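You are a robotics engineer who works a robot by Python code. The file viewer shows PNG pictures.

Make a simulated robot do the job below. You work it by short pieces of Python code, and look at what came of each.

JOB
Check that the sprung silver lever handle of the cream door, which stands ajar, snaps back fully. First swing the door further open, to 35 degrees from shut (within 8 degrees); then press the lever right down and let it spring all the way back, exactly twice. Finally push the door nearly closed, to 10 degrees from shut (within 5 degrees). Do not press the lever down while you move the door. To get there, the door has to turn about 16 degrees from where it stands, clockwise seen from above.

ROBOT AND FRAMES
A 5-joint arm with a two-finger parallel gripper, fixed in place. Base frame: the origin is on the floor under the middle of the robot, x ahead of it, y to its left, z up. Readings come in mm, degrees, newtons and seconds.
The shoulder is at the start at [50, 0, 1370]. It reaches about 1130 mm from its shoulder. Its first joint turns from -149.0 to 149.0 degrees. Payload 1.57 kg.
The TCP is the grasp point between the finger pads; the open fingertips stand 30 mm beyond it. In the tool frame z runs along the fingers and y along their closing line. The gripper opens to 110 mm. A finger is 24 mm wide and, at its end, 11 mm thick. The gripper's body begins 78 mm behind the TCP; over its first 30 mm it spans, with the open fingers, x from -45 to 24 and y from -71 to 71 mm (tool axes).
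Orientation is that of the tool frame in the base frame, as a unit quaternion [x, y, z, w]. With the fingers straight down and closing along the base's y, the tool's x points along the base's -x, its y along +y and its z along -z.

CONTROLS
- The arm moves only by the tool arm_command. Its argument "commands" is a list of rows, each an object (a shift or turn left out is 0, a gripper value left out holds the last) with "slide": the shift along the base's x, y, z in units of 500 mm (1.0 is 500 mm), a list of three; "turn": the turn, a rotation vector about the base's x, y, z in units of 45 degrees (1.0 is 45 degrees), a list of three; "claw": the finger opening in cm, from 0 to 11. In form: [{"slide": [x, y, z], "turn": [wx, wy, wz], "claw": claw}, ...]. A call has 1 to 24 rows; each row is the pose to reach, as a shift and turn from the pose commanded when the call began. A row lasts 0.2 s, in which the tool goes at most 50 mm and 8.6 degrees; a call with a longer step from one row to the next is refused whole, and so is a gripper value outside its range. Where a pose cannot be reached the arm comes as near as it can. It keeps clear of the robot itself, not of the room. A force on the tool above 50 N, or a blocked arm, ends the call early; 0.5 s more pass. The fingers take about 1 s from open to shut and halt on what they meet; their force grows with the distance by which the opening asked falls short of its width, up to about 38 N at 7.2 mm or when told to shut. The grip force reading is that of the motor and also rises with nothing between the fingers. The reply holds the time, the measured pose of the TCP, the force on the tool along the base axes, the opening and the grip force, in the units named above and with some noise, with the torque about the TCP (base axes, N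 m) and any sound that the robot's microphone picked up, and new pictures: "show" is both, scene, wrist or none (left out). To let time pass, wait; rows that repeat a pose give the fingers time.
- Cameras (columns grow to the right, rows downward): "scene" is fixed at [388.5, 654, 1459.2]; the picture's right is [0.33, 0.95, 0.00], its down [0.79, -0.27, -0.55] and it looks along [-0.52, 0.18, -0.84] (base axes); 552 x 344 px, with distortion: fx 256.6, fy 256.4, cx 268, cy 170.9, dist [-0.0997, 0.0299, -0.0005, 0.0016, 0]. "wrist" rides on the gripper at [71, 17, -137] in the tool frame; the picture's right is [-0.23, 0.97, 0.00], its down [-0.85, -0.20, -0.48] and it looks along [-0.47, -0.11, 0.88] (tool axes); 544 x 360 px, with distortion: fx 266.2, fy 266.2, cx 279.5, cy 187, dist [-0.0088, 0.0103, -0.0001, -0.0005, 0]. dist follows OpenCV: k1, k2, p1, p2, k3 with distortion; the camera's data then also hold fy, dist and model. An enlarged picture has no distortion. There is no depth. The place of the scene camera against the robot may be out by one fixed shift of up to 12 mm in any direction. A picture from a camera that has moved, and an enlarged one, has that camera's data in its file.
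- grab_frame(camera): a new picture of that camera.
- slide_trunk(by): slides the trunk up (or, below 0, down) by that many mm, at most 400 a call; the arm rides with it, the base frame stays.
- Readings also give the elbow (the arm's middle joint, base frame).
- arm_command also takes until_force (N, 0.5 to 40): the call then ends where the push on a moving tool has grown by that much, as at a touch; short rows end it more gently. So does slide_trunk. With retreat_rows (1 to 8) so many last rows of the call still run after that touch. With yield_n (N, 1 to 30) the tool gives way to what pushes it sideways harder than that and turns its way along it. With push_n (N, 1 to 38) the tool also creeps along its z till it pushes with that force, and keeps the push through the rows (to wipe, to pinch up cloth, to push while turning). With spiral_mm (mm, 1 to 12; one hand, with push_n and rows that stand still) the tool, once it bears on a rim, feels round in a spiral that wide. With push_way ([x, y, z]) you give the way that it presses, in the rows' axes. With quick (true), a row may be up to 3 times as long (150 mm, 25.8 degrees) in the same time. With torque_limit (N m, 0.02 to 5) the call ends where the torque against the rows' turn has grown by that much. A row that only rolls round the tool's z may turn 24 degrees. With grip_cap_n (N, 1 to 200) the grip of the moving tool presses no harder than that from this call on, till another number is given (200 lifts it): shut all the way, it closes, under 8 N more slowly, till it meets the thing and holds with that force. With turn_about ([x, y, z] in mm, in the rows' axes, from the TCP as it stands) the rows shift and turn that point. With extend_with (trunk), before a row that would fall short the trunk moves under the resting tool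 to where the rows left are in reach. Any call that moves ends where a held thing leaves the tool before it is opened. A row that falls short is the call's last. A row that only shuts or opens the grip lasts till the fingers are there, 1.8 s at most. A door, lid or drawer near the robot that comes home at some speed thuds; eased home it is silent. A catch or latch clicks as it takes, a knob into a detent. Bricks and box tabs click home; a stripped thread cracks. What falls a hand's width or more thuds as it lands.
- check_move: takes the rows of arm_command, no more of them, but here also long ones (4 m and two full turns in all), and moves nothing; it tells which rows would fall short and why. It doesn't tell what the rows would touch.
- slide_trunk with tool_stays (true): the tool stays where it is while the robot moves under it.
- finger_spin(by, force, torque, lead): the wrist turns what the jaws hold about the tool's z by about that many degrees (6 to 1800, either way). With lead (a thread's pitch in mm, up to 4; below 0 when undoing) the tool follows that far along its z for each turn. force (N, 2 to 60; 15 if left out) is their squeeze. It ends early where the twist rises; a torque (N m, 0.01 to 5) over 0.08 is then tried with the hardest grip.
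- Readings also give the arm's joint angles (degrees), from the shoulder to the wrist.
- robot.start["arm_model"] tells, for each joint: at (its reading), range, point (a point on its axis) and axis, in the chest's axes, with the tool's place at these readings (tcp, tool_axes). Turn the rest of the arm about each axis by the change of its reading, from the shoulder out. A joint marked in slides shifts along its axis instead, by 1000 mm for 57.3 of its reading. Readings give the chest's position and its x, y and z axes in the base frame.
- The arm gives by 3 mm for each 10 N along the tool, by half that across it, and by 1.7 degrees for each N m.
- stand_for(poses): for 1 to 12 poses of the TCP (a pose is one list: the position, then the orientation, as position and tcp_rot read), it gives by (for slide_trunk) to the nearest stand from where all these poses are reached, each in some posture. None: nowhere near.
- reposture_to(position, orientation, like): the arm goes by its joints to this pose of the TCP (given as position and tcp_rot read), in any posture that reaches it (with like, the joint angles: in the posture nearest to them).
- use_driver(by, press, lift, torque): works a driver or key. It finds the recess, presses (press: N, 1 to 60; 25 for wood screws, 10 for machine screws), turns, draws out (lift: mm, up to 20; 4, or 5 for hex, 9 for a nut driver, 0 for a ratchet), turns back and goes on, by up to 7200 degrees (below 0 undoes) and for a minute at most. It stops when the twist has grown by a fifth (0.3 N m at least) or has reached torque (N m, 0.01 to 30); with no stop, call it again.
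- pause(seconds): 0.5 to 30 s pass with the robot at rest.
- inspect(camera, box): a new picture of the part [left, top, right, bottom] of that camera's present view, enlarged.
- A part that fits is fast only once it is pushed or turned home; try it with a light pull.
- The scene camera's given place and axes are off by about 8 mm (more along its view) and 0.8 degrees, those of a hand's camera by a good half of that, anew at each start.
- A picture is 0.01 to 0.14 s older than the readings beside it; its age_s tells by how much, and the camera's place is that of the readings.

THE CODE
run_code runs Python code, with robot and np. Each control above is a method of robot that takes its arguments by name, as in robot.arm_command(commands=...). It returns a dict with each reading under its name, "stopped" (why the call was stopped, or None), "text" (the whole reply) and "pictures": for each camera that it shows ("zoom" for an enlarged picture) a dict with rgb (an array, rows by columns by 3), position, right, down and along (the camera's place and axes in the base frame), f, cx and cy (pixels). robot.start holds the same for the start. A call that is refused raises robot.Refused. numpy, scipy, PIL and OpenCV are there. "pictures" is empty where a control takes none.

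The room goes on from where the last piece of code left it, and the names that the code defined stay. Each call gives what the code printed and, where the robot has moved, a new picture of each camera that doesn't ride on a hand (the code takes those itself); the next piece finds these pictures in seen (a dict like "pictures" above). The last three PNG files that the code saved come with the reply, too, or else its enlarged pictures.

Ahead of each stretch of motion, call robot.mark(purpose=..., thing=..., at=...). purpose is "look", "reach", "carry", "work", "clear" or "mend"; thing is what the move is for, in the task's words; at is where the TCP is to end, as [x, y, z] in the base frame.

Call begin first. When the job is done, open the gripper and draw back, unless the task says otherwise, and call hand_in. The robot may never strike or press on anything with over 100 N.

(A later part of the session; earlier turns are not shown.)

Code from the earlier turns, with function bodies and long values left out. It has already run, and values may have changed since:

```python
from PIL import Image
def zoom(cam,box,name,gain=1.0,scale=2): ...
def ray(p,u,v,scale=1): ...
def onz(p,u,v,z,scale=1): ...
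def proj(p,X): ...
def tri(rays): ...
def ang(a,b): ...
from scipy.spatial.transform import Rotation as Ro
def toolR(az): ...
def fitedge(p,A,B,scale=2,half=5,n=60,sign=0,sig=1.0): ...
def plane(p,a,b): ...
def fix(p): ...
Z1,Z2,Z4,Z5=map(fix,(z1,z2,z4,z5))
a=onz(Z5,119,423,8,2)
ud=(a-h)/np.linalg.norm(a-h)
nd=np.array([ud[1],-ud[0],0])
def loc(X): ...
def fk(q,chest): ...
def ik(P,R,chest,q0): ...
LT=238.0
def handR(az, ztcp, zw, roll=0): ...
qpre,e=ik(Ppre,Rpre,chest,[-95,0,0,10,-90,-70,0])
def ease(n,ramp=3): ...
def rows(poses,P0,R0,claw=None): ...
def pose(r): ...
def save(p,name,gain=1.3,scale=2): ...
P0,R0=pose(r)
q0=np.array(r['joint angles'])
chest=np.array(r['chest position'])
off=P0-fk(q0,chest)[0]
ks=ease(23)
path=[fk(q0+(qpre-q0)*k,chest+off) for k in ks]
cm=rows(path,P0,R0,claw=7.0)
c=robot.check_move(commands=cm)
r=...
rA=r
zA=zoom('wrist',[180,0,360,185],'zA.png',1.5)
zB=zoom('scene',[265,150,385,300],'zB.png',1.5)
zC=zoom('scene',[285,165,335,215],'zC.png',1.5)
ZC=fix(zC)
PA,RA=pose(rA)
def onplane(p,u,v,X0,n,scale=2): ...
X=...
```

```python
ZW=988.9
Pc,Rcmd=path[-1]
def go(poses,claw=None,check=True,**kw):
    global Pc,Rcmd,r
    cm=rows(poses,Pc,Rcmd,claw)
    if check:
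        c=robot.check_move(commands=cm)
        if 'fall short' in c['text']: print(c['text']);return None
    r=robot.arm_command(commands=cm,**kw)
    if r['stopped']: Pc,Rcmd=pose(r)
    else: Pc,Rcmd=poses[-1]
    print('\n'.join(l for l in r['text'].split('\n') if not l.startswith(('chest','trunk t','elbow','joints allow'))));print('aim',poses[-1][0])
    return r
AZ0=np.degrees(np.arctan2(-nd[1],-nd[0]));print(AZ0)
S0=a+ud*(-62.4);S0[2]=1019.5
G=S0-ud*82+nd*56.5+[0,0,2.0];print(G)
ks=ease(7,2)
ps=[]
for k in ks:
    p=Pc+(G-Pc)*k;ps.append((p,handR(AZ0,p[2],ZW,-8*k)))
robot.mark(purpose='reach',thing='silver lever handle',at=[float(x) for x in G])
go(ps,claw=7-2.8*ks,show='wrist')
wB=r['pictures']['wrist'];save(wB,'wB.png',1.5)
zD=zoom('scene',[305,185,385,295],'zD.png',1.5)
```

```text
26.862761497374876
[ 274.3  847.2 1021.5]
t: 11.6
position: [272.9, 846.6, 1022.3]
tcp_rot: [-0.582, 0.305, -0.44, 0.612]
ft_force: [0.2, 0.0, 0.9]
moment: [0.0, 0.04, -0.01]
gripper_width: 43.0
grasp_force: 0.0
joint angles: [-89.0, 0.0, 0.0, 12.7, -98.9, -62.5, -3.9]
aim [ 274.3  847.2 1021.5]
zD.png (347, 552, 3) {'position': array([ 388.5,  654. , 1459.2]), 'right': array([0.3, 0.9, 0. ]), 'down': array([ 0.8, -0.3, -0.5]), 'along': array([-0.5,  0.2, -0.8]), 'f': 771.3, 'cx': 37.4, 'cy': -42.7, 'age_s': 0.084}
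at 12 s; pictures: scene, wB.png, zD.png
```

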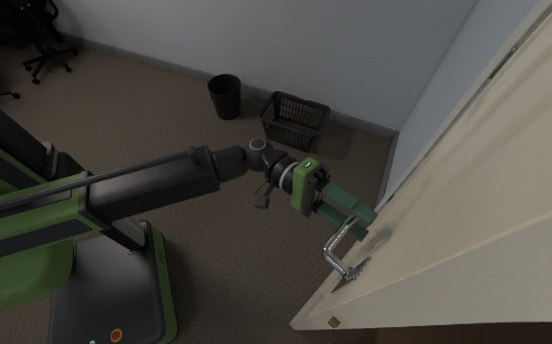

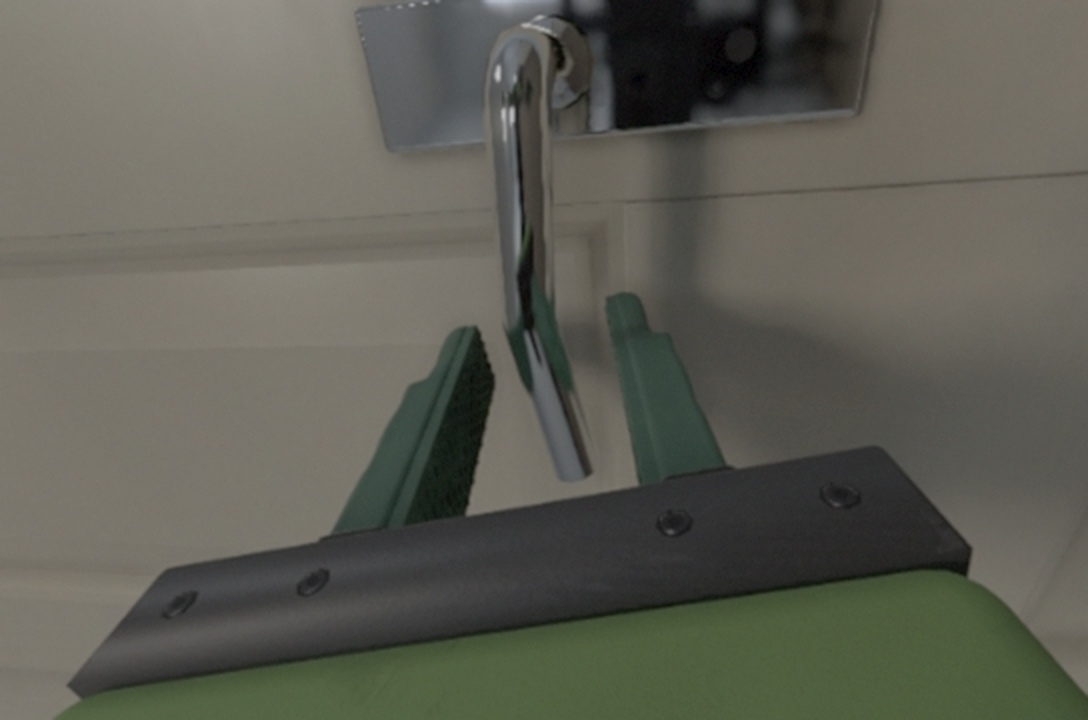

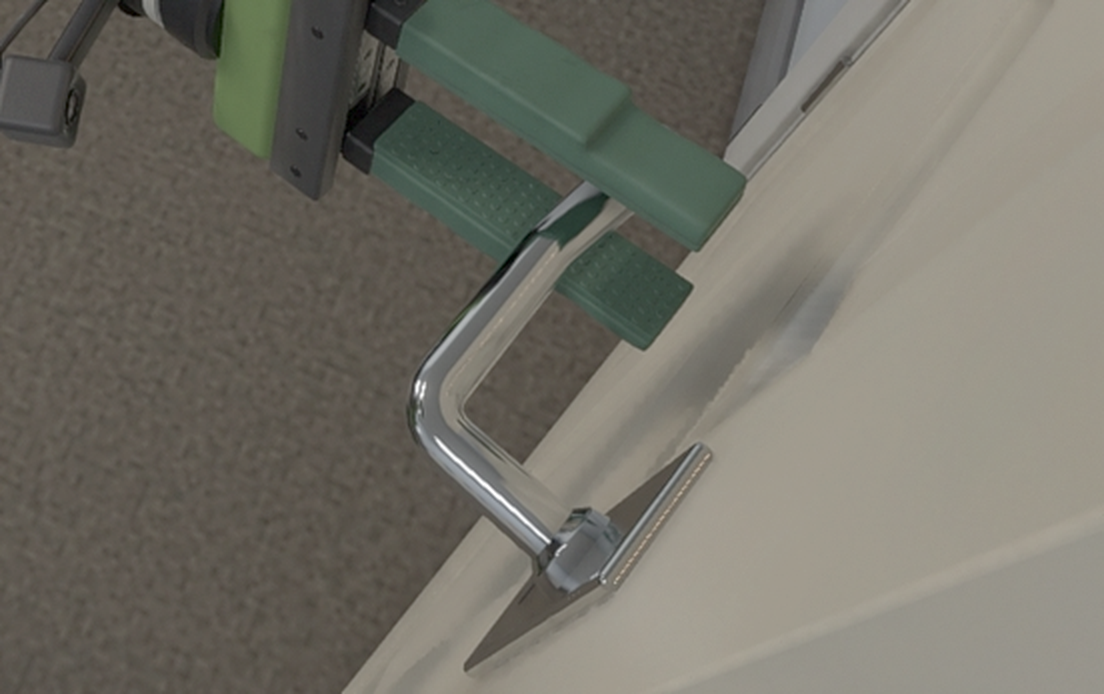

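```python
rB=r;PB,RB=pose(rB)
zE=zoom('wrist',[200,130,360,260],'zE.png',1.6)
ZD=fix(zD)
for nm,t_,sp,wp in [('low near',[12,21.5,30],(645,342),(607,297)),('up near',[12,-21.5,30],(697,251),(476,327))]:
    X=PB+RB.apply(t_); T=tri([ray(ZD,*sp,2),ray(wB,*wp,2)])
    print(nm,t_,'tri',RB.inv().apply(T[0]-PB),T[1],'wrist proj',proj(wB,X)*2+.5)
for nm,sp,wp,wp2 in [('plate top edge side',(574,533),(357,9),(227,144)),('plate top hinge side',(678,384),(387,151),(281,305)),('kink',(518,172),(529,322),(491,468)),('tip',(648,58),(574,474),(578,660))]:
    T=tri([ray(Z4,*sp,2),ray(wB,*wp,2)]);T2=tri([ray(zA,*wp2,2),ray(wB,*wp,2)]);print(nm,T[0],T[1][0],RB.inv().apply(T[0]-PB),'| wrist-wrist',T2[0],T2[1][0])
```

```text
zE.png (358, 544, 3) {'position': array([186.4, 720.2, 997. ]), 'right': array([ 0.1,  0.1, -1. ]), 'down': array([-0.8,  0.6,  0. ]), 'along': array([0.6, 0.8, 0.2]), 'f': 732.8, 'cx': 270.4, 'cy': 157.1, 'age_s': 0.088}
low near [12, 21.5, 30] tri [ 8.  18.6 32.6] [np.float64(0.36305649366942067), np.float64(0.3630564936693404)] wrist proj [614.4 285.5]
up near [12, -21.5, 30] tri [  6.3 -28.3  33.7] [np.float64(0.6597469228991686), np.float64(0.6597469228990513)] wrist proj [488.  313.6]
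plate top edge side [ 366.7  782.4 1084.3] 0.5169437964944663 [106.  -39.4  63.1] | wrist-wrist [ 361.   781.5 1082.3] 1.6947800099946149
plate top hinge side [ 347.7  818.5 1084.7] 0.47597714854455775 [ 65.7 -45.7  62.2] | wrist-wrist [ 356.3  824.  1089. ] 0.7520608768594739
kink [ 280.   832.  1029.4] 0.6522368092188282 [17.1 -4.7  0.7] | wrist-wrist [ 288.1  840.7 1031.7] 0.03421125530281789
tip [ 259.4  886.3 1021.6] 0.21472766473650165 [-41.3  -4.3   5.6] | wrist-wrist [ 258.5  884.7 1021.4] 0.042854904347403376
at 12 s; pictures: zE.png
```

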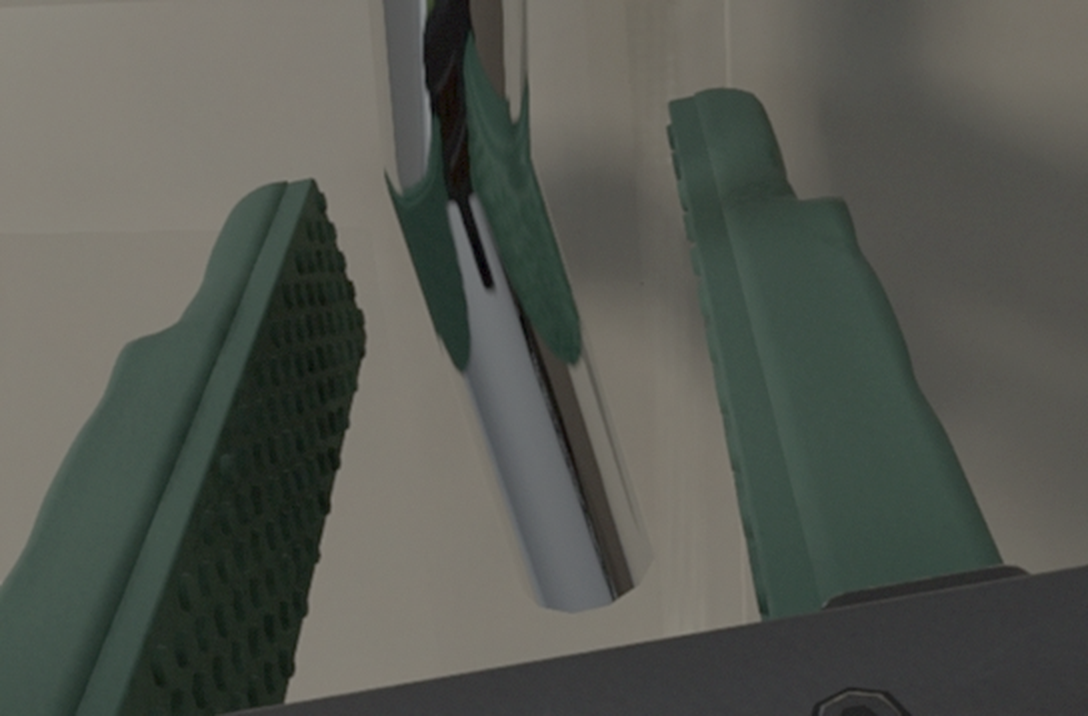

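```python
go([(Pc,Rcmd)],claw=0.0,check=False,show='wrist')
wC=r['pictures']['wrist'];save(wC,'wC.png',1.5);rC=r
```

```text
t: 12.3
position: [274.2, 847.2, 1021.3]
tcp_rot: [-0.585, 0.302, -0.442, 0.609]
ft_force: [0.6, -1.8, -3.1]
mean force: [0.52, -0.81, -1.43]
moment: [-0.3, -0.15, 0.01]
gripper_width: 15.9
grasp_force: 38.1
joint angles: [-88.9, 0.0, 0.0, 12.7, -98.7, -62.4, -4.5]
aim [ 274.3  847.2 1021.5]
at 12 s; pictures: scene, wC.png
```

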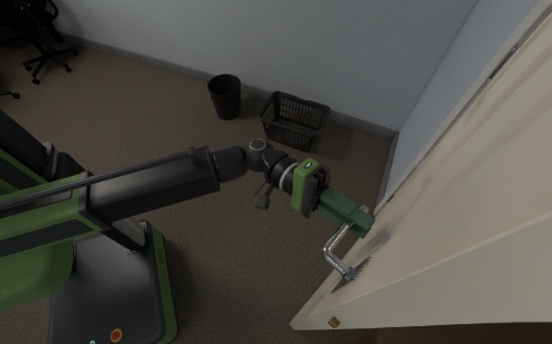

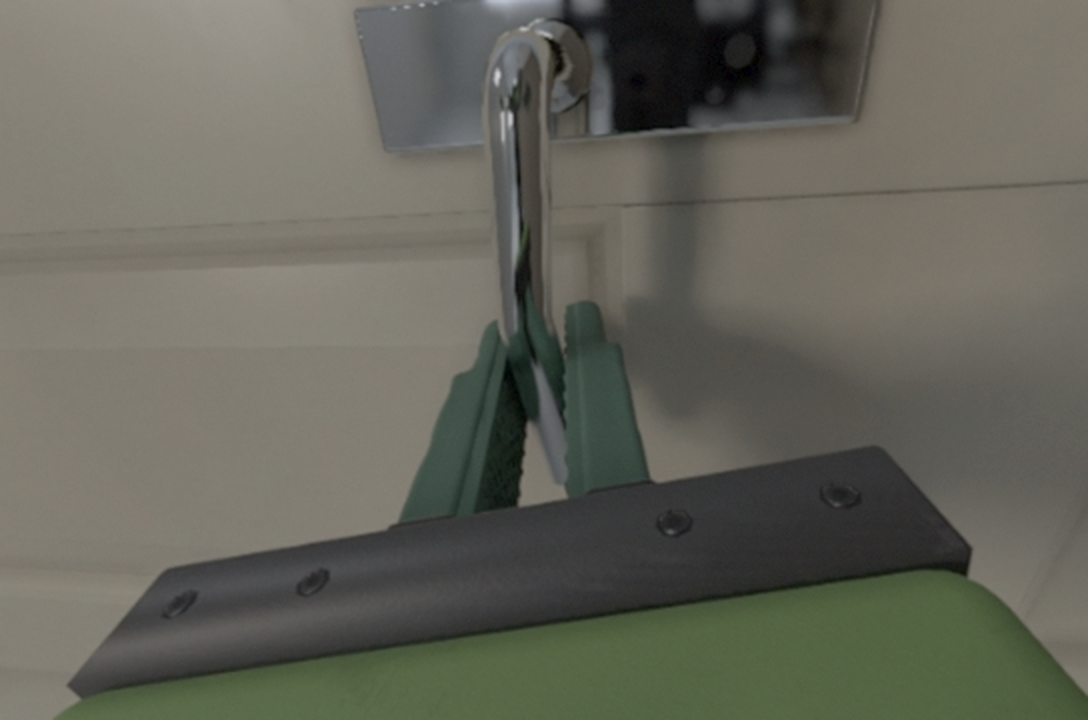

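```python
H=np.array([37.,1442.,0])
def swing(P,R,deg):
    Q=Ro.from_rotvec([0,0,np.radians(deg)]);return H+Q.apply(P-H),Q*R
PG,RG=Pc.copy(),Rcmd
ps=[swing(PG,RG,-16*k) for k in ease(16,5)]
robot.mark(purpose='work',thing='cream door',at=[float(x) for x in ps[-1][0]])
go(ps,show='wrist')
wD=r['pictures']['wrist'];save(wD,'wD.png',1.5);rD=r
sD=robot.grab_frame(camera='scene')['pictures']['scene'];save(sD,'sD.png',1.5,3)
```

```text
would fall short: row 8, 9, 10, 11, 12, 13, 14, 15, 16 (row 8: the arm would meet the robot's body; short by 7.0 mm and 1.0 degrees; no clear posture reaches the last pose from here; with extend_with the robot looks for a place from which the rows are in reach)
at 12 s; pictures: scene, wD.png, sD.png
```

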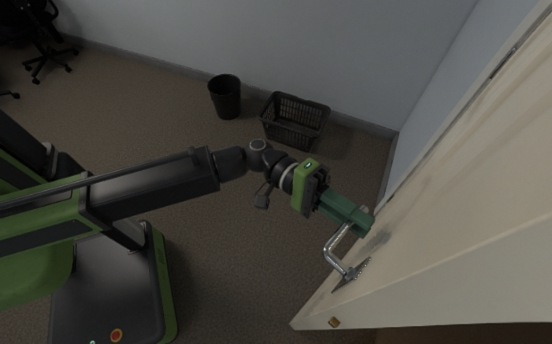

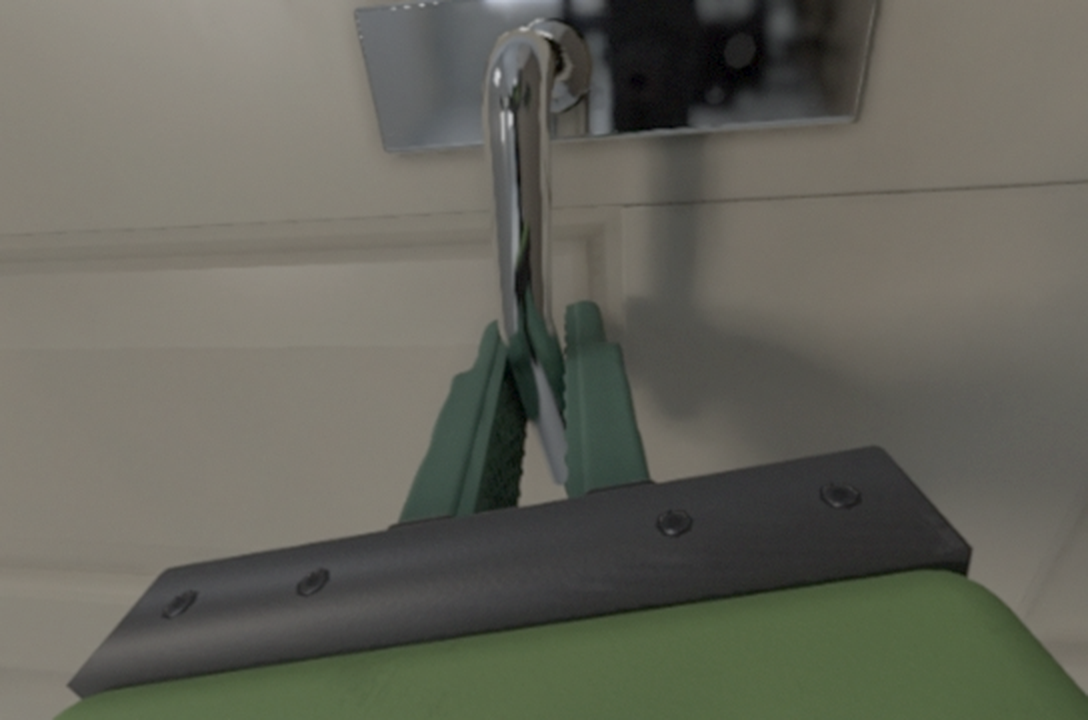

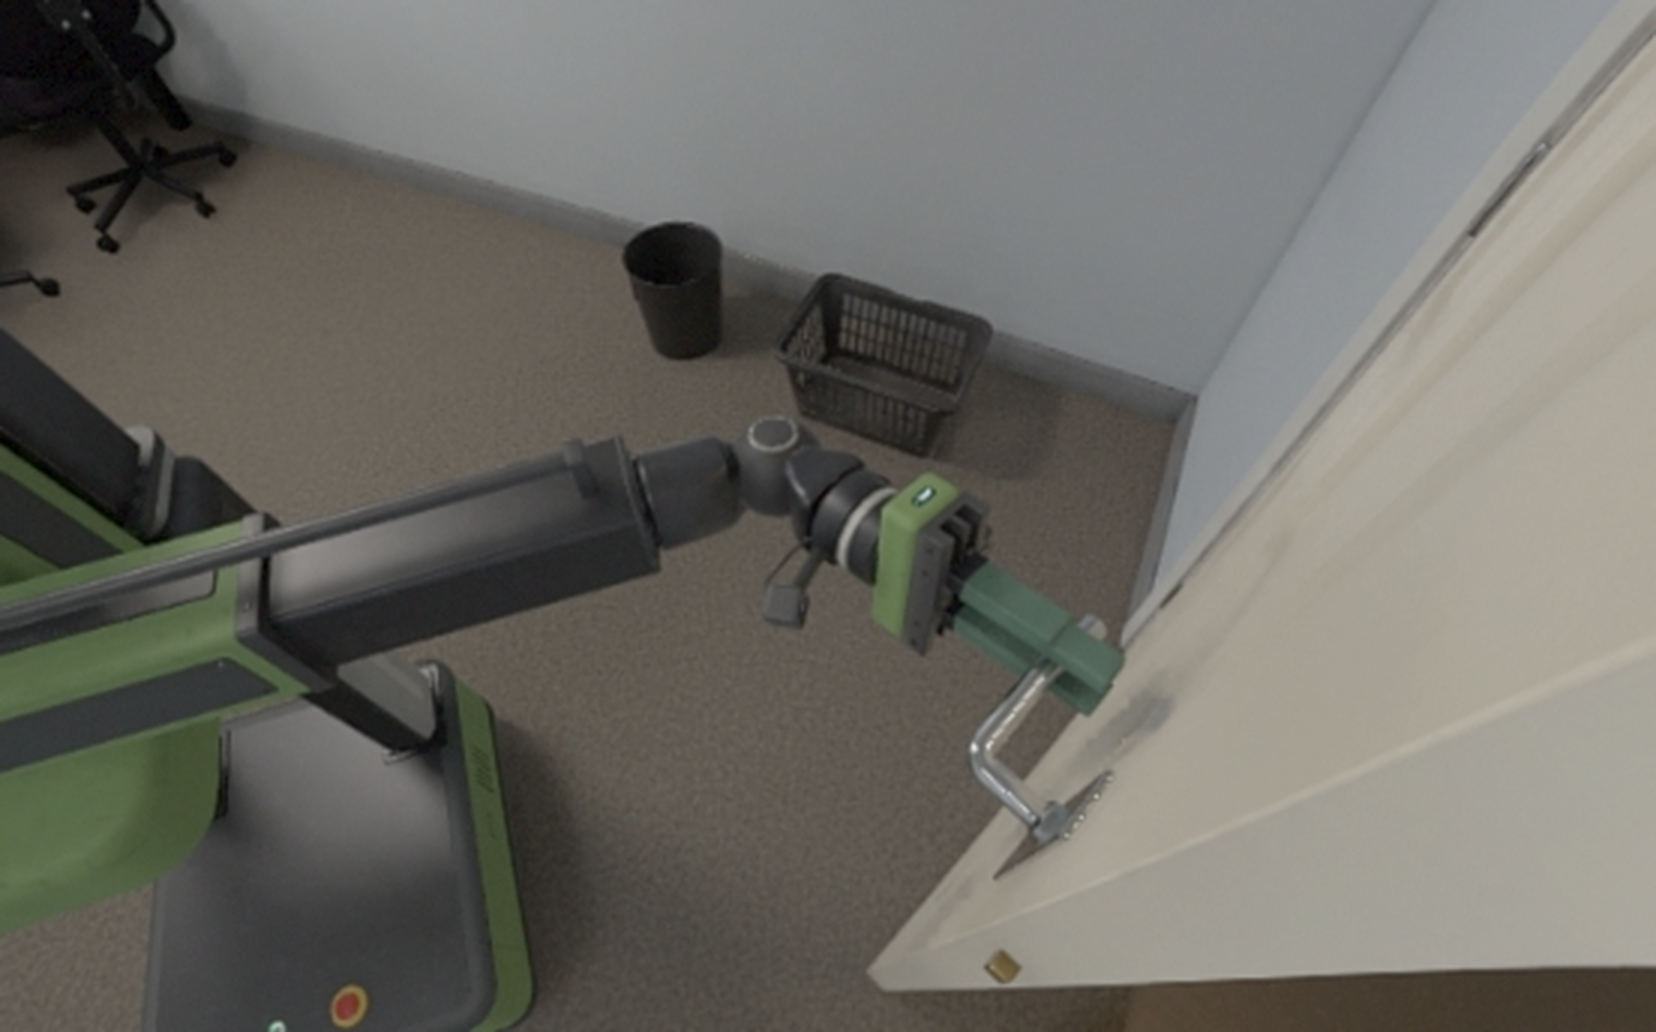

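```python
PC,RC=pose(rC)
l0=RC.apply([-58.4,0,4.9]);l0/=np.linalg.norm(l0);print(l0*100)
def padR(P,az,l):
    sp=(P[2]-ZW)/LT;cp=np.sqrt(1-sp*sp)
    z=np.array([cp*np.cos(np.radians(az)),cp*np.sin(np.radians(az)),sp])
    y=np.cross(l,z);y/=np.linalg.norm(y)
    return Ro.from_matrix(np.c_[np.cross(y,z),y,z])
def handpose(door,lev,az,drop=0,G_=None):
    # door: turn from start (deg, ccw +); lev: lever pressed (deg); drop: TCP below lever centre along tool y
    G_=PG if G_ is None else G_
    Q=Ro.from_rotvec(nd*np.radians(lev));D=Ro.from_rotvec([0,0,np.radians(door)])
    C=H+D.apply(S0+Q.apply(G_-S0)-H);l=D.apply(Q.apply(l0));P=C.copy()
    for i in range(12):
        R=padR(P,az,l);P=C+R.apply([0,drop,0])
    return P,R
chest=np.array(rC['chest position'])+[0,0,-1]
print(handpose(0,30,AZ0)[0])
for az in (26,28,29,30,31,32,34):
    ps=[handpose(-16*k,0,AZ0+(az-AZ0)*k) for k in ease(12,4)]
    pr=[handpose(-16,lv,az,17) for lv in (0,8,16,24,32,40,48,56)]
    print(az,ik(*ps[-1],chest,rC['joint angles']),ik(*pr[-1],chest,rC['joint angles']))
    print('   ',robot.check_move(commands=rows(ps+pr,Pc,Rcmd))['text'])
```

```text
[-35.1  92.6 -13.8]
[278.8 838.3 980.2]
26 (array([-102.9,    0. ,    0. ,   11.4,  -98.1,  -77. ,   -9.5]), np.float64(0.0004868839658335557)) (array([-102.7,    0. ,    0. ,    8.6,  -79.2,  -76.9,  -67.3]), np.float64(0.024948727580609877))
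    would fall short: row 7, 8, 9, 10, 11, 12, 13, 14, 15, 16, 17, 18, 19, 20 (row 7: the arm would meet the robot's body; short by 21.0 mm and 0.0 degrees; no clear posture reaches the last pose from here; with extend_with the robot looks for a place from which the rows are in reach)
28 (array([-102.7,    0. ,    0. ,   11. ,  -98.2,  -74.9,   -9.7]), np.float64(0.001197711410885281)) (array([-102.5,    0. ,    0. ,    8.2,  -79.2,  -74.7,  -68.1]), np.float64(0.02529148605994155))
    would fall short: row 7, 8, 9, 10, 11, 12, 13, 14, 15, 16, 17, 18, 19, 20 (row 7: the arm would meet the robot's body; short by 19.0 mm and 0.0 degrees; no clear posture reaches the last pose from here; with extend_with the robot looks for a place from which the rows are in reach)
29 (array([-102.7,    0. ,    0. ,   10.7,  -98.2,  -73.8,   -9.7]), np.float64(0.0015562114352436747)) (array([-102.3,    0. ,    0. ,    7.9,  -79.1,  -73.6,  -68.5]), np.float64(0.02545514956293928))
    would fall short: row 7, 8, 9, 10, 11, 12, 13, 14, 15, 16, 17, 18, 19, 20 (row 7: the arm would meet the robot's body; short by 19.0 mm and 0.0 degrees; no clear posture reaches the last pose from here; with extend_with the robot looks for a place from which the rows are in reach)
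30 (array([-102.6,    0. ,    0. ,   10.5,  -98.3,  -72.7,   -9.8]), np.float64(0.0019159604568539396)) (array([-102.2,    0. ,    0. ,    7.7,  -79.1,  -72.5,  -69. ]), np.float64(0.025612804943557867))
    would fall short: row 7, 8, 9, 10, 11, 12, 13, 14, 15, 16, 17, 18, 19, 20 (row 7: the arm would meet the robot's body; short by 17.0 mm and 0.0 degrees; no clear posture reaches the last pose from here; with extend_with the robot looks for a place from which the rows are in reach)
31 (array([-102.5,    0. ,    0. ,   10.3,  -98.3,  -71.6,   -9.8]), np.float64(0.0022763431014095254)) (array([-102.1,    0. ,    0. ,    7.5,  -79. ,  -71.4,  -69.4]), np.float64(0.025763788573247338))
    would fall short: row 7, 8, 9, 10, 11, 12, 13, 14, 15, 16, 17, 18, 19, 20 (row 7: the arm would meet the robot's body; short by 17.0 mm and 0.0 degrees; no clear posture reaches the last pose from here; with extend_with the robot looks for a place from which the rows are in reach)
32 (array([-102.3,    0. ,    0. ,   10.1,  -98.4,  -70.5,   -9.9]), np.float64(0.0026379257008102286)) (array([-101.9,    0. ,    0. ,    7.3,  -78.9,  -70.3,  -69.9]), np.float64(0.026102230486003464))
    would fall short: row 7, 8, 9, 10, 11, 12, 13, 14, 15, 16, 17, 18, 19, 20 (row 7: the arm would meet the robot's body; short by 16.0 mm and 1.0 degrees; no clear posture reaches the last pose from here; with extend_with the robot looks for a place from which the rows are in reach)
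34 (array([-102.1,    0. ,    0. ,    9.6,  -98.5,  -68.3,  -10.1]), np.float64(0.003433507826002824)) (array([-101.6,    0. ,    0. ,    6.8,  -78.8,  -68. ,  -70.8]), np.float64(0.026968745516683157))
    would fall short: row 7, 8, 9, 10, 11, 12, 13, 14, 15, 16, 17, 18, 19, 20 (row 7: the arm would meet the robot's body; short by 14.0 mm and 1.0 degrees; no clear posture reaches the last pose from here; with extend_with the robot looks for a place from which the rows are in reach)
at 12 s; pictures: scene
```

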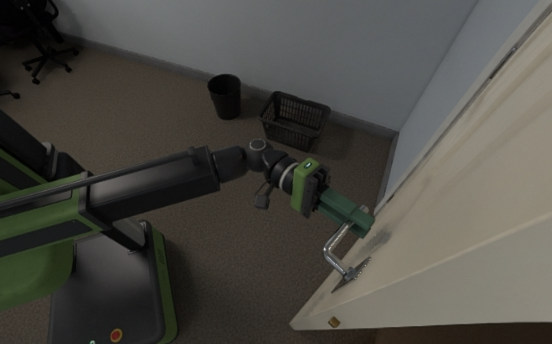

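```python
qC,e=ik(Pc,Rcmd,chest,rC['joint angles']);print(qC,e)
def chk(qs):
    return robot.check_move(commands=rows([fk(q,chest) for q in qs],Pc,Rcmd))['text']
def vary(q,i,vals):
    out=[]
    for v in vals:
        q2=q.copy();q2[i]=v;out.append(q2)
    return out
v=np.arange(-90,-112,-1.);print('J1',v,chk(vary(qC,0,v)))
v=np.arange(-65,-112,-4.);print('J6',v,chk(vary(qC,5,v)))
v=np.arange(12,0,-1.);print('J4',v,chk(vary(qC,3,v)))
for j4 in (4,7,10,16,20):
    q=qC.copy();q[3]=j4
    v=np.arange(-90,-112,-1.);print('J1 with J4',j4,chk(vary(q,0,v)))
zF=zoom('scene',[0,90,240,344],'zF.png',1.8)
```

```text
[-88.9   0.    0.   12.6 -98.9 -62.3  -3.8] 0.020771609257373605
J1 [ -90.  -91.  -92.  -93.  -94.  -95.  -96.  -97.  -98.  -99. -100. -101.
 -102. -103. -104. -105. -106. -107. -108. -109. -110. -111.] would fall short: row 8, 9, 10, 11, 12, 13, 14, 15, 16, 17, 18, 19, 20, 21, 22 (row 8: the arm would meet the robot's body; short by 17.0 mm and 1.0 degrees; no clear posture reaches the last pose from here; with extend_with the robot looks for a place from which the rows are in reach)
J6 [ -65.  -69.  -73.  -77.  -81.  -85.  -89.  -93.  -97. -101. -105. -109.] every row is in reach
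J4 [12. 11. 10.  9.  8.  7.  6.  5.  4.  3.  2.  1.] every row is in reach
J1 with J4 4 would fall short: row 8, 9, 10, 11, 12, 13, 14, 15, 16, 17, 18, 19, 20, 21, 22 (row 8: the arm would meet the robot's body; short by 14.0 mm and 1.0 degrees; no clear posture reaches the last pose from here; with extend_with the robot looks for a place from which the rows are in reach)
J1 with J4 7 would fall short: row 8, 9, 10, 11, 12, 13, 14, 15, 16, 17, 18, 19, 20, 21, 22 (row 8: the arm would meet the robot's body; short by 16.0 mm and 1.0 degrees; no clear posture reaches the last pose from here; with extend_with the robot looks for a place from which the rows are in reach)
J1 with J4 10 would fall short: row 8, 9, 10, 11, 12, 13, 14, 15, 16, 17, 18, 19, 20, 21, 22 (row 8: the arm would meet the robot's body; short by 17.0 mm and 1.0 degrees; no clear posture reaches the last pose from here; with extend_with the robot looks for a place from which the rows are in reach)
J1 with J4 16 would fall short: row 8, 9, 10, 11, 12, 13, 14, 15, 16, 17, 18, 19, 20, 21, 22 (row 8: the arm would meet the robot's body; short by 19.0 mm and 1.0 degrees; no clear posture reaches the last pose from here; with extend_with the robot looks for a place from which the rows are in reach)
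J1 with J4 20 would fall short: row 8, 9, 10, 11, 12, 13, 14, 15, 16, 17, 18, 19, 20, 21, 22 (row 8: the arm would meet the robot's body; short by 19.0 mm and 1.0 degrees; no clear posture reaches the last pose from here; with extend_with the robot looks for a place from which the rows are in reach)
zF.png (347, 552, 3) {'position': array([ 388.5,  654. , 1459.2]), 'right': array([0.3, 0.9, 0. ]), 'down': array([ 0.8, -0.3, -0.5]), 'along': array([-0.5,  0.2, -0.8]), 'f': 319.7, 'cx': 384.3, 'cy': 109.8, 'age_s': 0.067}
at 12 s; pictures: scene, zF.png
```

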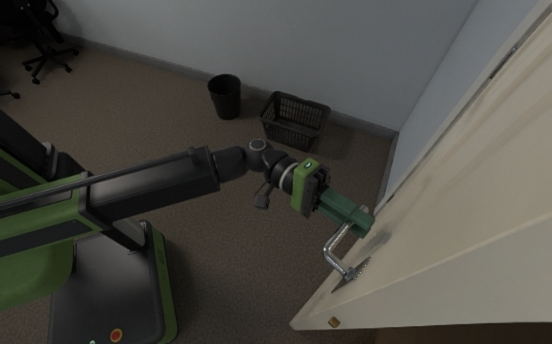

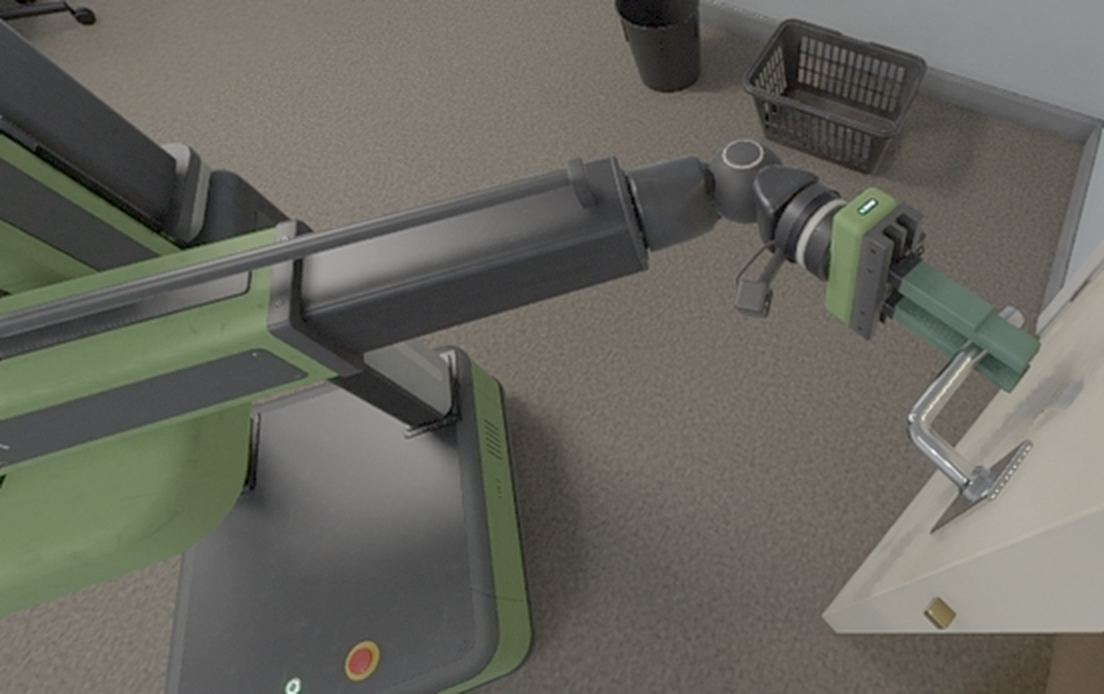

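```python
def sf(q,dz):
    p,r_=fk(q,chest+[0,0,dz]);return robot.stand_for(poses=[[float(x) for x in (*p,*r_.as_quat())]])['by']
for dz in (-60,0,25,50,75,100,125,150,175,200,250,300,380):
    print(dz,[(j,sf(np.array([j,0,0,11,-90,-70,0.]),dz)) for j in (-90,-95,-97,-100,-103,-110)])
v=np.arange(-95,-97.3,-.1);print(v,chk(vary(qC,0,v)))
```

```text
-60 [(-90, None), (-95, None), (-97, None), (-100, None), (-103, None), (-110, None)]
0 [(-90, 0.0), (-95, 0.0), (-97, None), (-100, None), (-103, None), (-110, None)]
25 [(-90, None), (-95, None), (-97, None), (-100, None), (-103, None), (-110, None)]
50 [(-90, None), (-95, None), (-97, None), (-100, None), (-103, None), (-110, None)]
75 [(-90, None), (-95, None), (-97, None), (-100, None), (-103, None), (-110, None)]
100 [(-90, 100.0), (-95, 100.0), (-97, None), (-100, None), (-103, None), (-110, None)]
125 [(-90, None), (-95, None), (-97, None), (-100, None), (-103, None), (-110, None)]
150 [(-90, None), (-95, None), (-97, None), (-100, None), (-103, None), (-110, None)]
175 [(-90, None), (-95, None), (-97, None), (-100, None), (-103, None), (-110, None)]
200 [(-90, 200.0), (-95, 200.0), (-97, None), (-100, None), (-103, None), (-110, None)]
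250 [(-90, None), (-95, None), (-97, None), (-100, None), (-103, None), (-110, None)]
300 [(-90, 300.0), (-95, 300.0), (-97, None), (-100, None), (-103, None), (-110, None)]
380 [(-90, None), (-95, None), (-97, None), (-100, None), (-103, None), (-110, None)]
[-95.  -95.1 -95.2 -95.3 -95.4 -95.5 -95.6 -95.7 -95.8 -95.9 -96.  -96.1
 -96.2 -96.3 -96.4 -96.5 -96.6 -96.7 -96.8 -96.9 -97.  -97.1 -97.2] would fall short: row 13, 14, 15, 16, 17, 18, 19, 20, 21, 22, 23 (row 13: the arm would meet the robot's body; short by 4.0 mm and 0.0 degrees; no clear posture reaches the last pose from here; with extend_with the robot looks for a place from which the rows are in reach)
at 12 s; pictures: scene
```

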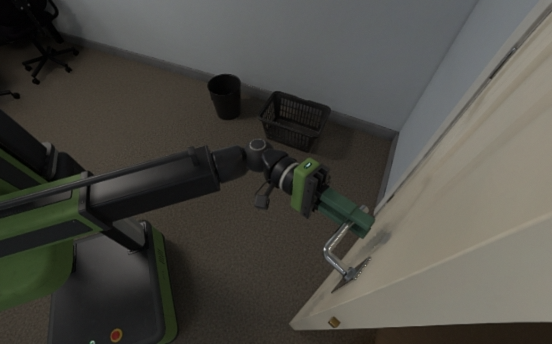

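```python
for dz in (-400,-200,-100,0,400):
    print(dz,[(j,sf(np.array([j,0,0,7,0,-90,103.]),dz)) for j in (-90,-95,-97,-100,-103,-110,-125,-140,90,95,97,103,110)])
for az in (50,54,58,60,62,64,66):
  for d in (-13,-14,-15,-16):
    p=handpose(d,0,az);p2=handpose(d,50,az,17)
    print(az,d,ik(*p,chest,qC)[0],ik(*p2,chest,qC)[0])
```

```text
-400 [(-90, -400.0), (-95, -400.0), (-97, None), (-100, None), (-103, None), (-110, None), (-125, None), (-140, None), (90, -400.0), (95, -400.0), (97, -400.0), (103, -400.0), (110, -400.0)]
-200 [(-90, -200.0), (-95, -200.0), (-97, None), (-100, None), (-103, None), (-110, None), (-125, None), (-140, None), (90, -200.0), (95, -200.0), (97, -200.0), (103, -200.0), (110, -200.0)]
-100 [(-90, -100.0), (-95, -100.0), (-97, None), (-100, None), (-103, None), (-110, None), (-125, None), (-140, None), (90, -100.0), (95, -100.0), (97, -100.0), (103, -100.0), (110, -100.0)]
0 [(-90, 0.0), (-95, 0.0), (-97, None), (-100, None), (-103, None), (-110, None), (-125, None), (-140, None), (90, 0.0), (95, 0.0), (97, 0.0), (103, 0.0), (110, 0.0)]
400 [(-90, 400.0), (-95, 400.0), (-97, None), (-100, None), (-103, None), (-110, None), (-125, None), (-140, None), (90, 400.0), (95, 400.0), (97, 400.0), (103, 400.0), (110, 400.0)]
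50 -13 [ -96.1    0.     0.     6.4 -100.9  -46.6   -9.7] [-94.7   0.    0.    4.2 -77.  -45.5 -73.8]
50 -14 [ -97.1    0.     0.     6.4 -100.7  -47.6  -10.4] [-95.8   0.    0.    4.2 -77.3 -46.6 -73.9]
50 -15 [ -98.1    0.     0.     6.4 -100.5  -48.6  -11. ] [-97.    0.    0.    4.1 -77.6 -47.6 -73.9]
50 -16 [ -99.1    0.     0.     6.4 -100.4  -49.6  -11.7] [-98.1   0.    0.    4.2 -77.8 -48.7 -74. ]
54 -13 [ -95.     0.     0.     5.8 -101.9  -41.6   -9.9] [-93.4   0.    0.    3.6 -75.9 -40.3 -77.2]
54 -14 [ -96.     0.     0.     5.7 -101.7  -42.6  -10.7] [-94.6   0.    0.    3.5 -76.2 -41.4 -77.2]
54 -15 [ -97.1    0.     0.     5.7 -101.5  -43.6  -11.5] [-95.7   0.    0.    3.5 -76.6 -42.5 -77.2]
54 -16 [ -98.1    0.     0.     5.7 -101.3  -44.7  -12.3] [-96.9   0.    0.    3.5 -76.9 -43.6 -77.3]
58 -13 [ -93.8    0.     0.     5.2 -103.3  -36.5  -10. ] [-92.1   0.    0.    3.1 -74.3 -35.1 -81.2]
58 -14 [ -94.8    0.     0.     5.1 -103.   -37.6  -11. ] [-93.2   0.    0.    3.  -74.8 -36.2 -81.1]
58 -15 [ -95.9    0.     0.     5.1 -102.7  -38.6  -11.9] [-94.4   0.    0.    3.  -75.2 -37.3 -81.1]
58 -16 [ -96.9    0.     0.     5.1 -102.4  -39.6  -12.8] [-95.5   0.    0.    2.9 -75.6 -38.4 -81.1]
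60 -13 [ -93.2    0.     0.     4.9 -104.2  -34.   -10. ] [-91.3   0.    0.    2.8 -73.2 -32.4 -83.5]
60 -14 [ -94.2    0.     0.     4.9 -103.8  -35.   -11.1] [-92.5   0.    0.    2.8 -73.8 -33.5 -83.3]
60 -15 [ -95.3    0.     0.     4.8 -103.5  -36.   -12.1] [-93.6   0.    0.    2.7 -74.3 -34.7 -83.2]
60 -16 [ -96.3    0.     0.     4.8 -103.2  -37.1  -13.1] [-94.8   0.    0.    2.7 -74.8 -35.8 -83.2]
62 -13 [ -92.5    0.     0.     4.7 -105.3  -31.4  -10. ] [-90.6   0.    0.    2.6 -72.  -29.8 -86. ]
62 -14 [ -93.6    0.     0.     4.6 -104.8  -32.4  -11.1] [-91.7   0.    0.    2.6 -72.7 -30.9 -85.8]
62 -15 [ -94.6    0.     0.     4.6 -104.4  -33.5  -12.3] [-92.9   0.    0.    2.5 -73.3 -32.  -85.6]
62 -16 [ -95.7    0.     0.     4.6 -104.   -34.5  -13.4] [-94.1   0.    0.    2.5 -73.9 -33.1 -85.5]
64 -13 [ -91.8    0.     0.     4.4 -106.5  -28.8   -9.8] [-89.8   0.    0.    2.4 -70.5 -27.1 -88.8]
64 -14 [ -92.9    0.     0.     4.4 -106.   -29.8  -11.1] [-91.    0.    0.    2.4 -71.3 -28.2 -88.5]
64 -15 [ -93.9    0.     0.     4.3 -105.5  -30.9  -12.4] [-92.1   0.    0.    2.3 -72.1 -29.3 -88.2]
64 -16 [ -95.     0.     0.     4.3 -105.   -31.9  -13.7] [-93.3   0.    0.    2.2 -72.8 -30.5 -88. ]
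66 -13 [ -91.1    0.     0.     4.2 -108.1  -26.2   -9.5] [-89.    0.    0.    2.3 -68.6 -24.5 -92. ]
66 -14 [ -92.2    0.     0.     4.1 -107.4  -27.3  -11. ] [-90.2   0.    0.    2.2 -69.6 -25.6 -91.5]
66 -15 [ -93.3    0.     0.     4.1 -106.8  -28.3  -12.4] [-91.3   0.    0.    2.1 -70.5 -26.7 -91.1]
66 -16 [ -94.3    0.     0.     4.1 -106.3  -29.3  -13.9] [-92.5   0.    0.    2.  -71.4 -27.8 -90.8]
at 12 s; pictures: scene
```

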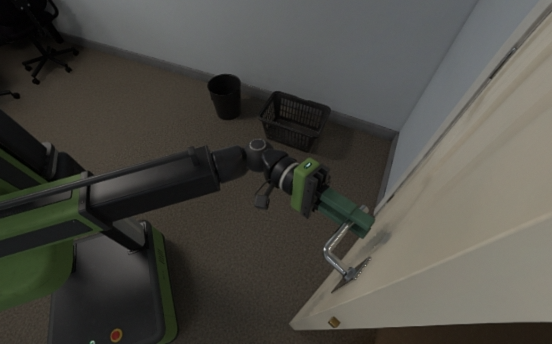

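```python
def boxpts(x,y,z,n=7):
    return np.array(np.meshgrid(np.linspace(*x,n),np.linspace(*y,2*n),np.linspace(*z,n))).reshape(3,-1).T
BODY=np.r_[boxpts((-45,24),(-71,71),(-108,-78)),boxpts((-45,35),(-71,71),(-150,-108))];CAM=boxpts((51,91),(-3,37),(-160,-120))
def leverpts(door,lev):
    K=[S0,S0+nd*58,S0+nd*59-ud*63+[0,0,4.7],S0+nd*53-ud*121+[0,0,-3]]
    P=np.concatenate([np.linspace(K[i],K[i+1],20) for i in range(3)])
    Q=Ro.from_rotvec(nd*np.radians(lev));D=Ro.from_rotvec([0,0,np.radians(door)])
    return H+D.apply(S0+Q.apply(P-S0)-H)
from scipy.spatial.distance import cdist
def clear(P,R,door,lev,w):
    D=Ro.from_rotvec([0,0,np.radians(door)]);n=D.apply(nd);s_=H+D.apply(S0-H);L=leverpts(door,lev);o={}
    for nm,pts in(('body',BODY),('cam',CAM),('upper',boxpts((-12,12),(-w/2-14,-w/2),(-78,30),25)),('lower',boxpts((-12,12),(w/2,w/2+14),(-78,30),25))):
        X=P+R.apply(pts);o[nm]=(round(float(((X-s_)@n).min())),round(float(cdist(X,L).min()-8),1))
    return o
DO,AZ1=-14.5,57.5
ps=[handpose(DO*k,0,AZ0+(AZ1-AZ0)*k) for k in ease(18,5)]
print([round(float(ik(*p,chest,qC)[0][0]),1) for p in ps],np.degrees((handpose(0,0,AZ0)[1]*Rcmd.inv()).magnitude()))
print(robot.check_move(commands=rows(ps,Pc,Rcmd))['text'])
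print(clear(*ps[-1],DO,0,16))
for lv in (0,10,20,30,40,50,60):
    p=handpose(DO,lv,AZ1,14);print(lv,p[0],ik(*p,chest,qC)[0],clear(*p,DO,lv,44),'pad normal . n',round(float(p[1].apply([0,1,0])@Ro.from_rotvec([0,0,np.radians(DO)]).apply(nd)),2))
```

```text
[-89.0, -89.1, -89.4, -89.8, -90.3, -90.8, -91.3, -91.8, -92.4, -92.9, -93.4, -93.9, -94.4, -94.8, -95.1, -95.3, -95.5, -95.5] 0.707251586977873
every row is in reach
{'body': (71, 27.8), 'cam': (71, 53.2), 'upper': (31, -0.4), 'lower': (20, 0.2)}
0 [ 122.   805.4 1008.2] [-95.2   0.    0.    5.  -97.6 -38.  -11.9] {'body': (72, 27.6), 'cam': (67, 52.9), 'upper': (30, -0.4), 'lower': (14, 26.3)} pad normal . n -0.27
10 [123.9 802.5 995. ] [-95.1   0.    0.    4.8 -92.4 -37.6 -26.9] {'body': (66, 28.8), 'cam': (67, 53.8), 'upper': (31, -0.4), 'lower': (10, 26.4)} pad normal . n -0.36
20 [126.1 797.6 982.5] [-95.    0.    0.    4.5 -87.5 -37.5 -41.4] {'body': (61, 30.6), 'cam': (68, 55.2), 'upper': (32, -0.5), 'lower': (7, 26.7)} pad normal . n -0.44
30 [128.6 790.7 971.2] [-94.7   0.    0.    4.1 -83.  -37.4 -55.2] {'body': (56, 33.0), 'cam': (70, 57.1), 'upper': (33, -0.5), 'lower': (4, 27.1)} pad normal . n -0.51
40 [131.4 782.1 961.3] [-94.5   0.    0.    3.7 -79.  -37.5 -68.2] {'body': (52, 36.2), 'cam': (72, 59.9), 'upper': (35, -0.5), 'lower': (2, 27.4)} pad normal . n -0.57
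50 [134.4 772.  953. ] [-94.2   0.    0.    3.1 -75.7 -37.6 -80.2] {'body': (49, 40.2), 'cam': (76, 63.7), 'upper': (36, -0.5), 'lower': (0, 27.8)} pad normal . n -0.62
60 [137.5 760.6 946.5] [-93.9   0.    0.    2.5 -73.1 -37.6 -91. ] {'body': (48, 45.1), 'cam': (81, 68.7), 'upper': (38, -0.5), 'lower': (-1, 28.2)} pad normal . n -0.66
at 12 s; pictures: scene
```

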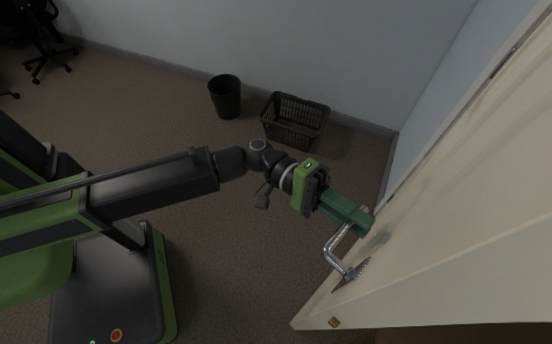

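```python
DO,AZ1=-14.2,56.2
ps=[handpose(DO*k,0,AZ0+(AZ1-AZ0)*k) for k in ease(18,5)]
robot.mark(purpose='work',thing='cream door',at=[float(x) for x in ps[-1][0]])
if go(ps,show='wrist',grip_cap_n=28) is not None:
    wD=r['pictures']['wrist'];save(wD,'wD.png',1.5);rD=r
    sD=robot.grab_frame(camera='scene')['pictures']['scene'];save(sD,'sD.png',1.5,3)
```

```text
t: 16.2
position: [122.0, 808.4, 1020.0]
tcp_rot: [-0.654, 0.078, -0.348, 0.667]
ft_force: [0.0, 1.5, -0.9]
moment: [-0.11, -0.04, -0.32]
gripper_width: 15.9
grasp_force: 22.8
joint angles: [-95.8, 0.0, 0.0, 5.5, -101.8, -40.7, -11.7]
aim [ 121.2  807.2 1021.5]
at 16 s; pictures: scene, wD.png, sD.png
```

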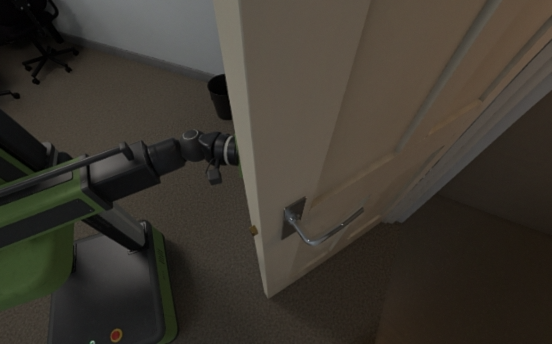

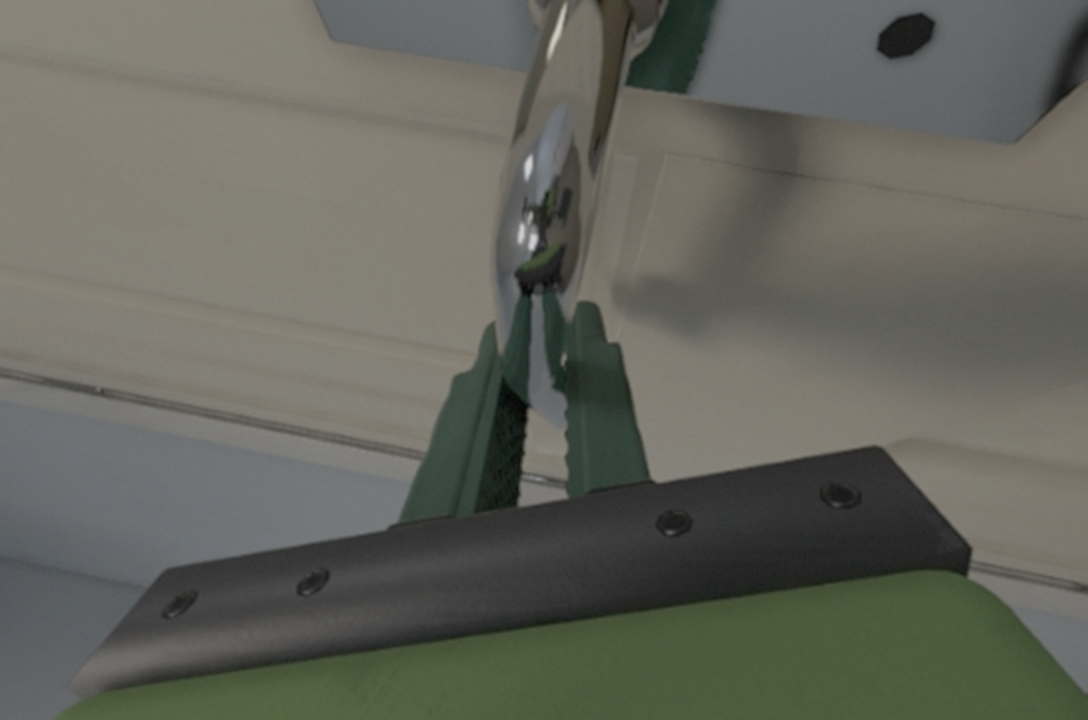

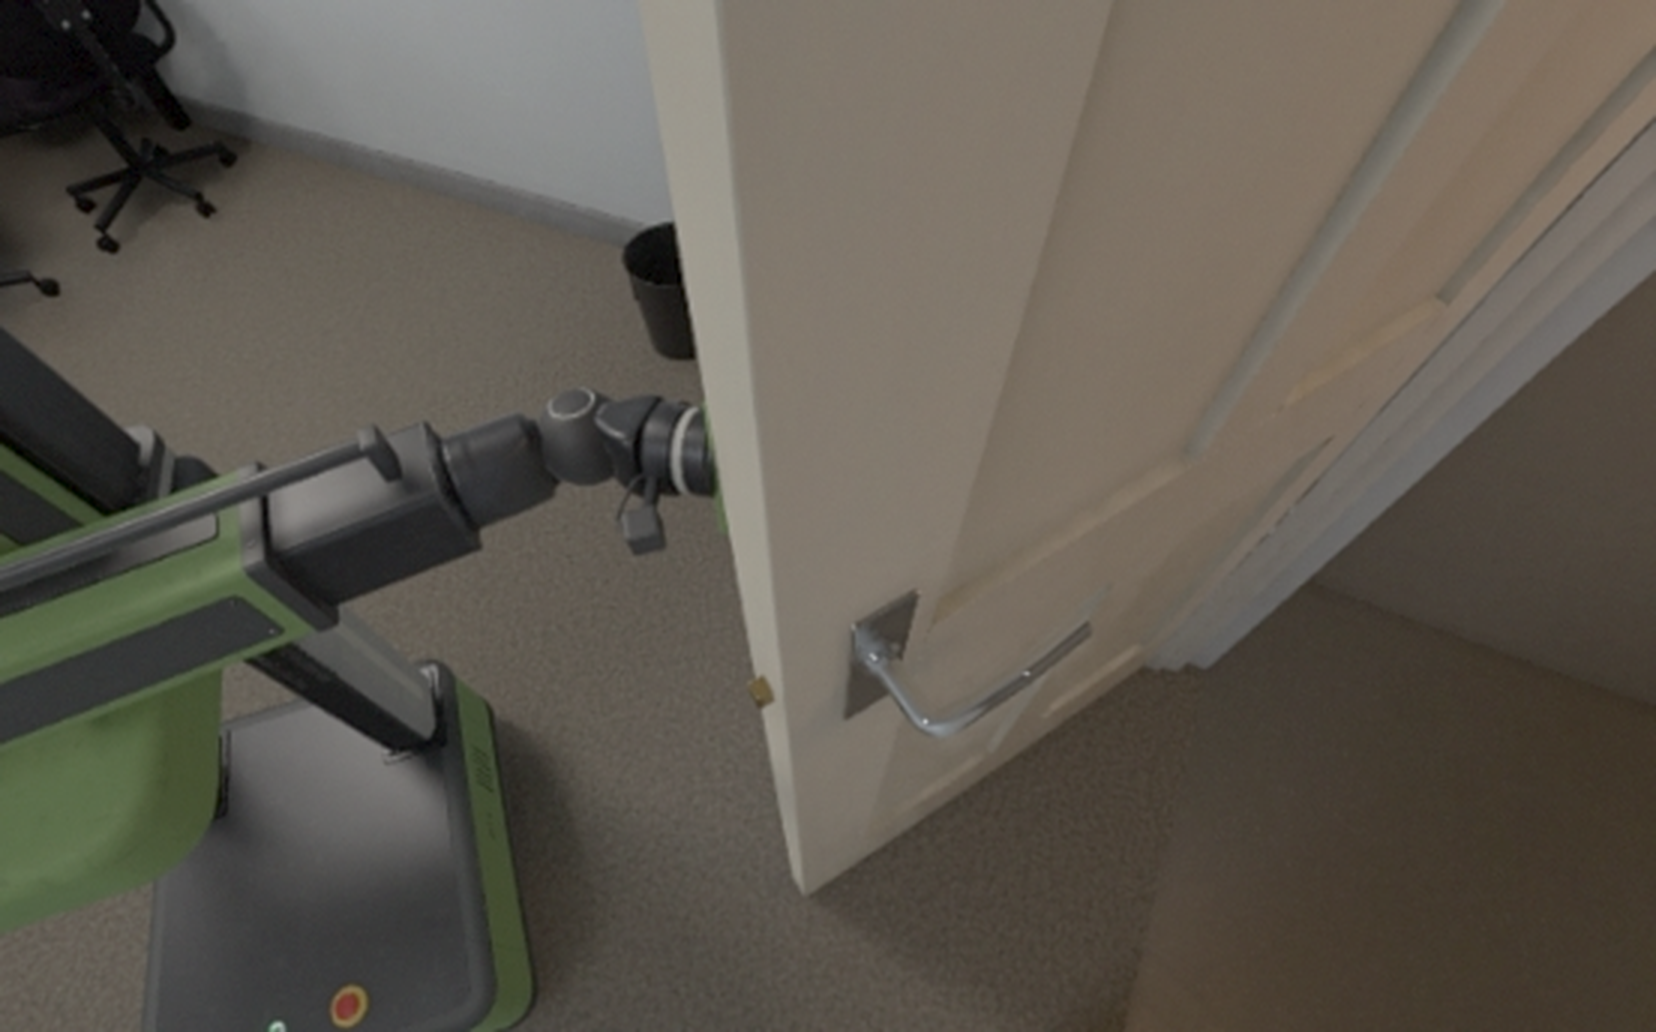

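```python
zG=zoom('scene',[240,185,400,305],'zG.png',1.6)
zH=zoom('scene',[270,190,375,265],'zH.png',1.6)
```

```text
zG.png (347, 552, 3) {'position': array([ 388.5,  654. , 1459.2]), 'right': array([0.3, 0.9, 0. ]), 'down': array([ 0.8, -0.3, -0.5]), 'along': array([-0.5,  0.2, -0.8]), 'f': 701.5, 'cx': 126.3, 'cy': -38.9, 'age_s': 0.08}
zH.png (347, 552, 3) {'position': array([ 388.5,  654. , 1459.2]), 'right': array([0.3, 0.9, 0. ]), 'down': array([ 0.8, -0.3, -0.5]), 'along': array([-0.5,  0.2, -0.8]), 'f': 1141.4, 'cx': 26.8, 'cy': -85.1, 'age_s': 0.08}
at 16 s; pictures: zG.png, zH.png
```

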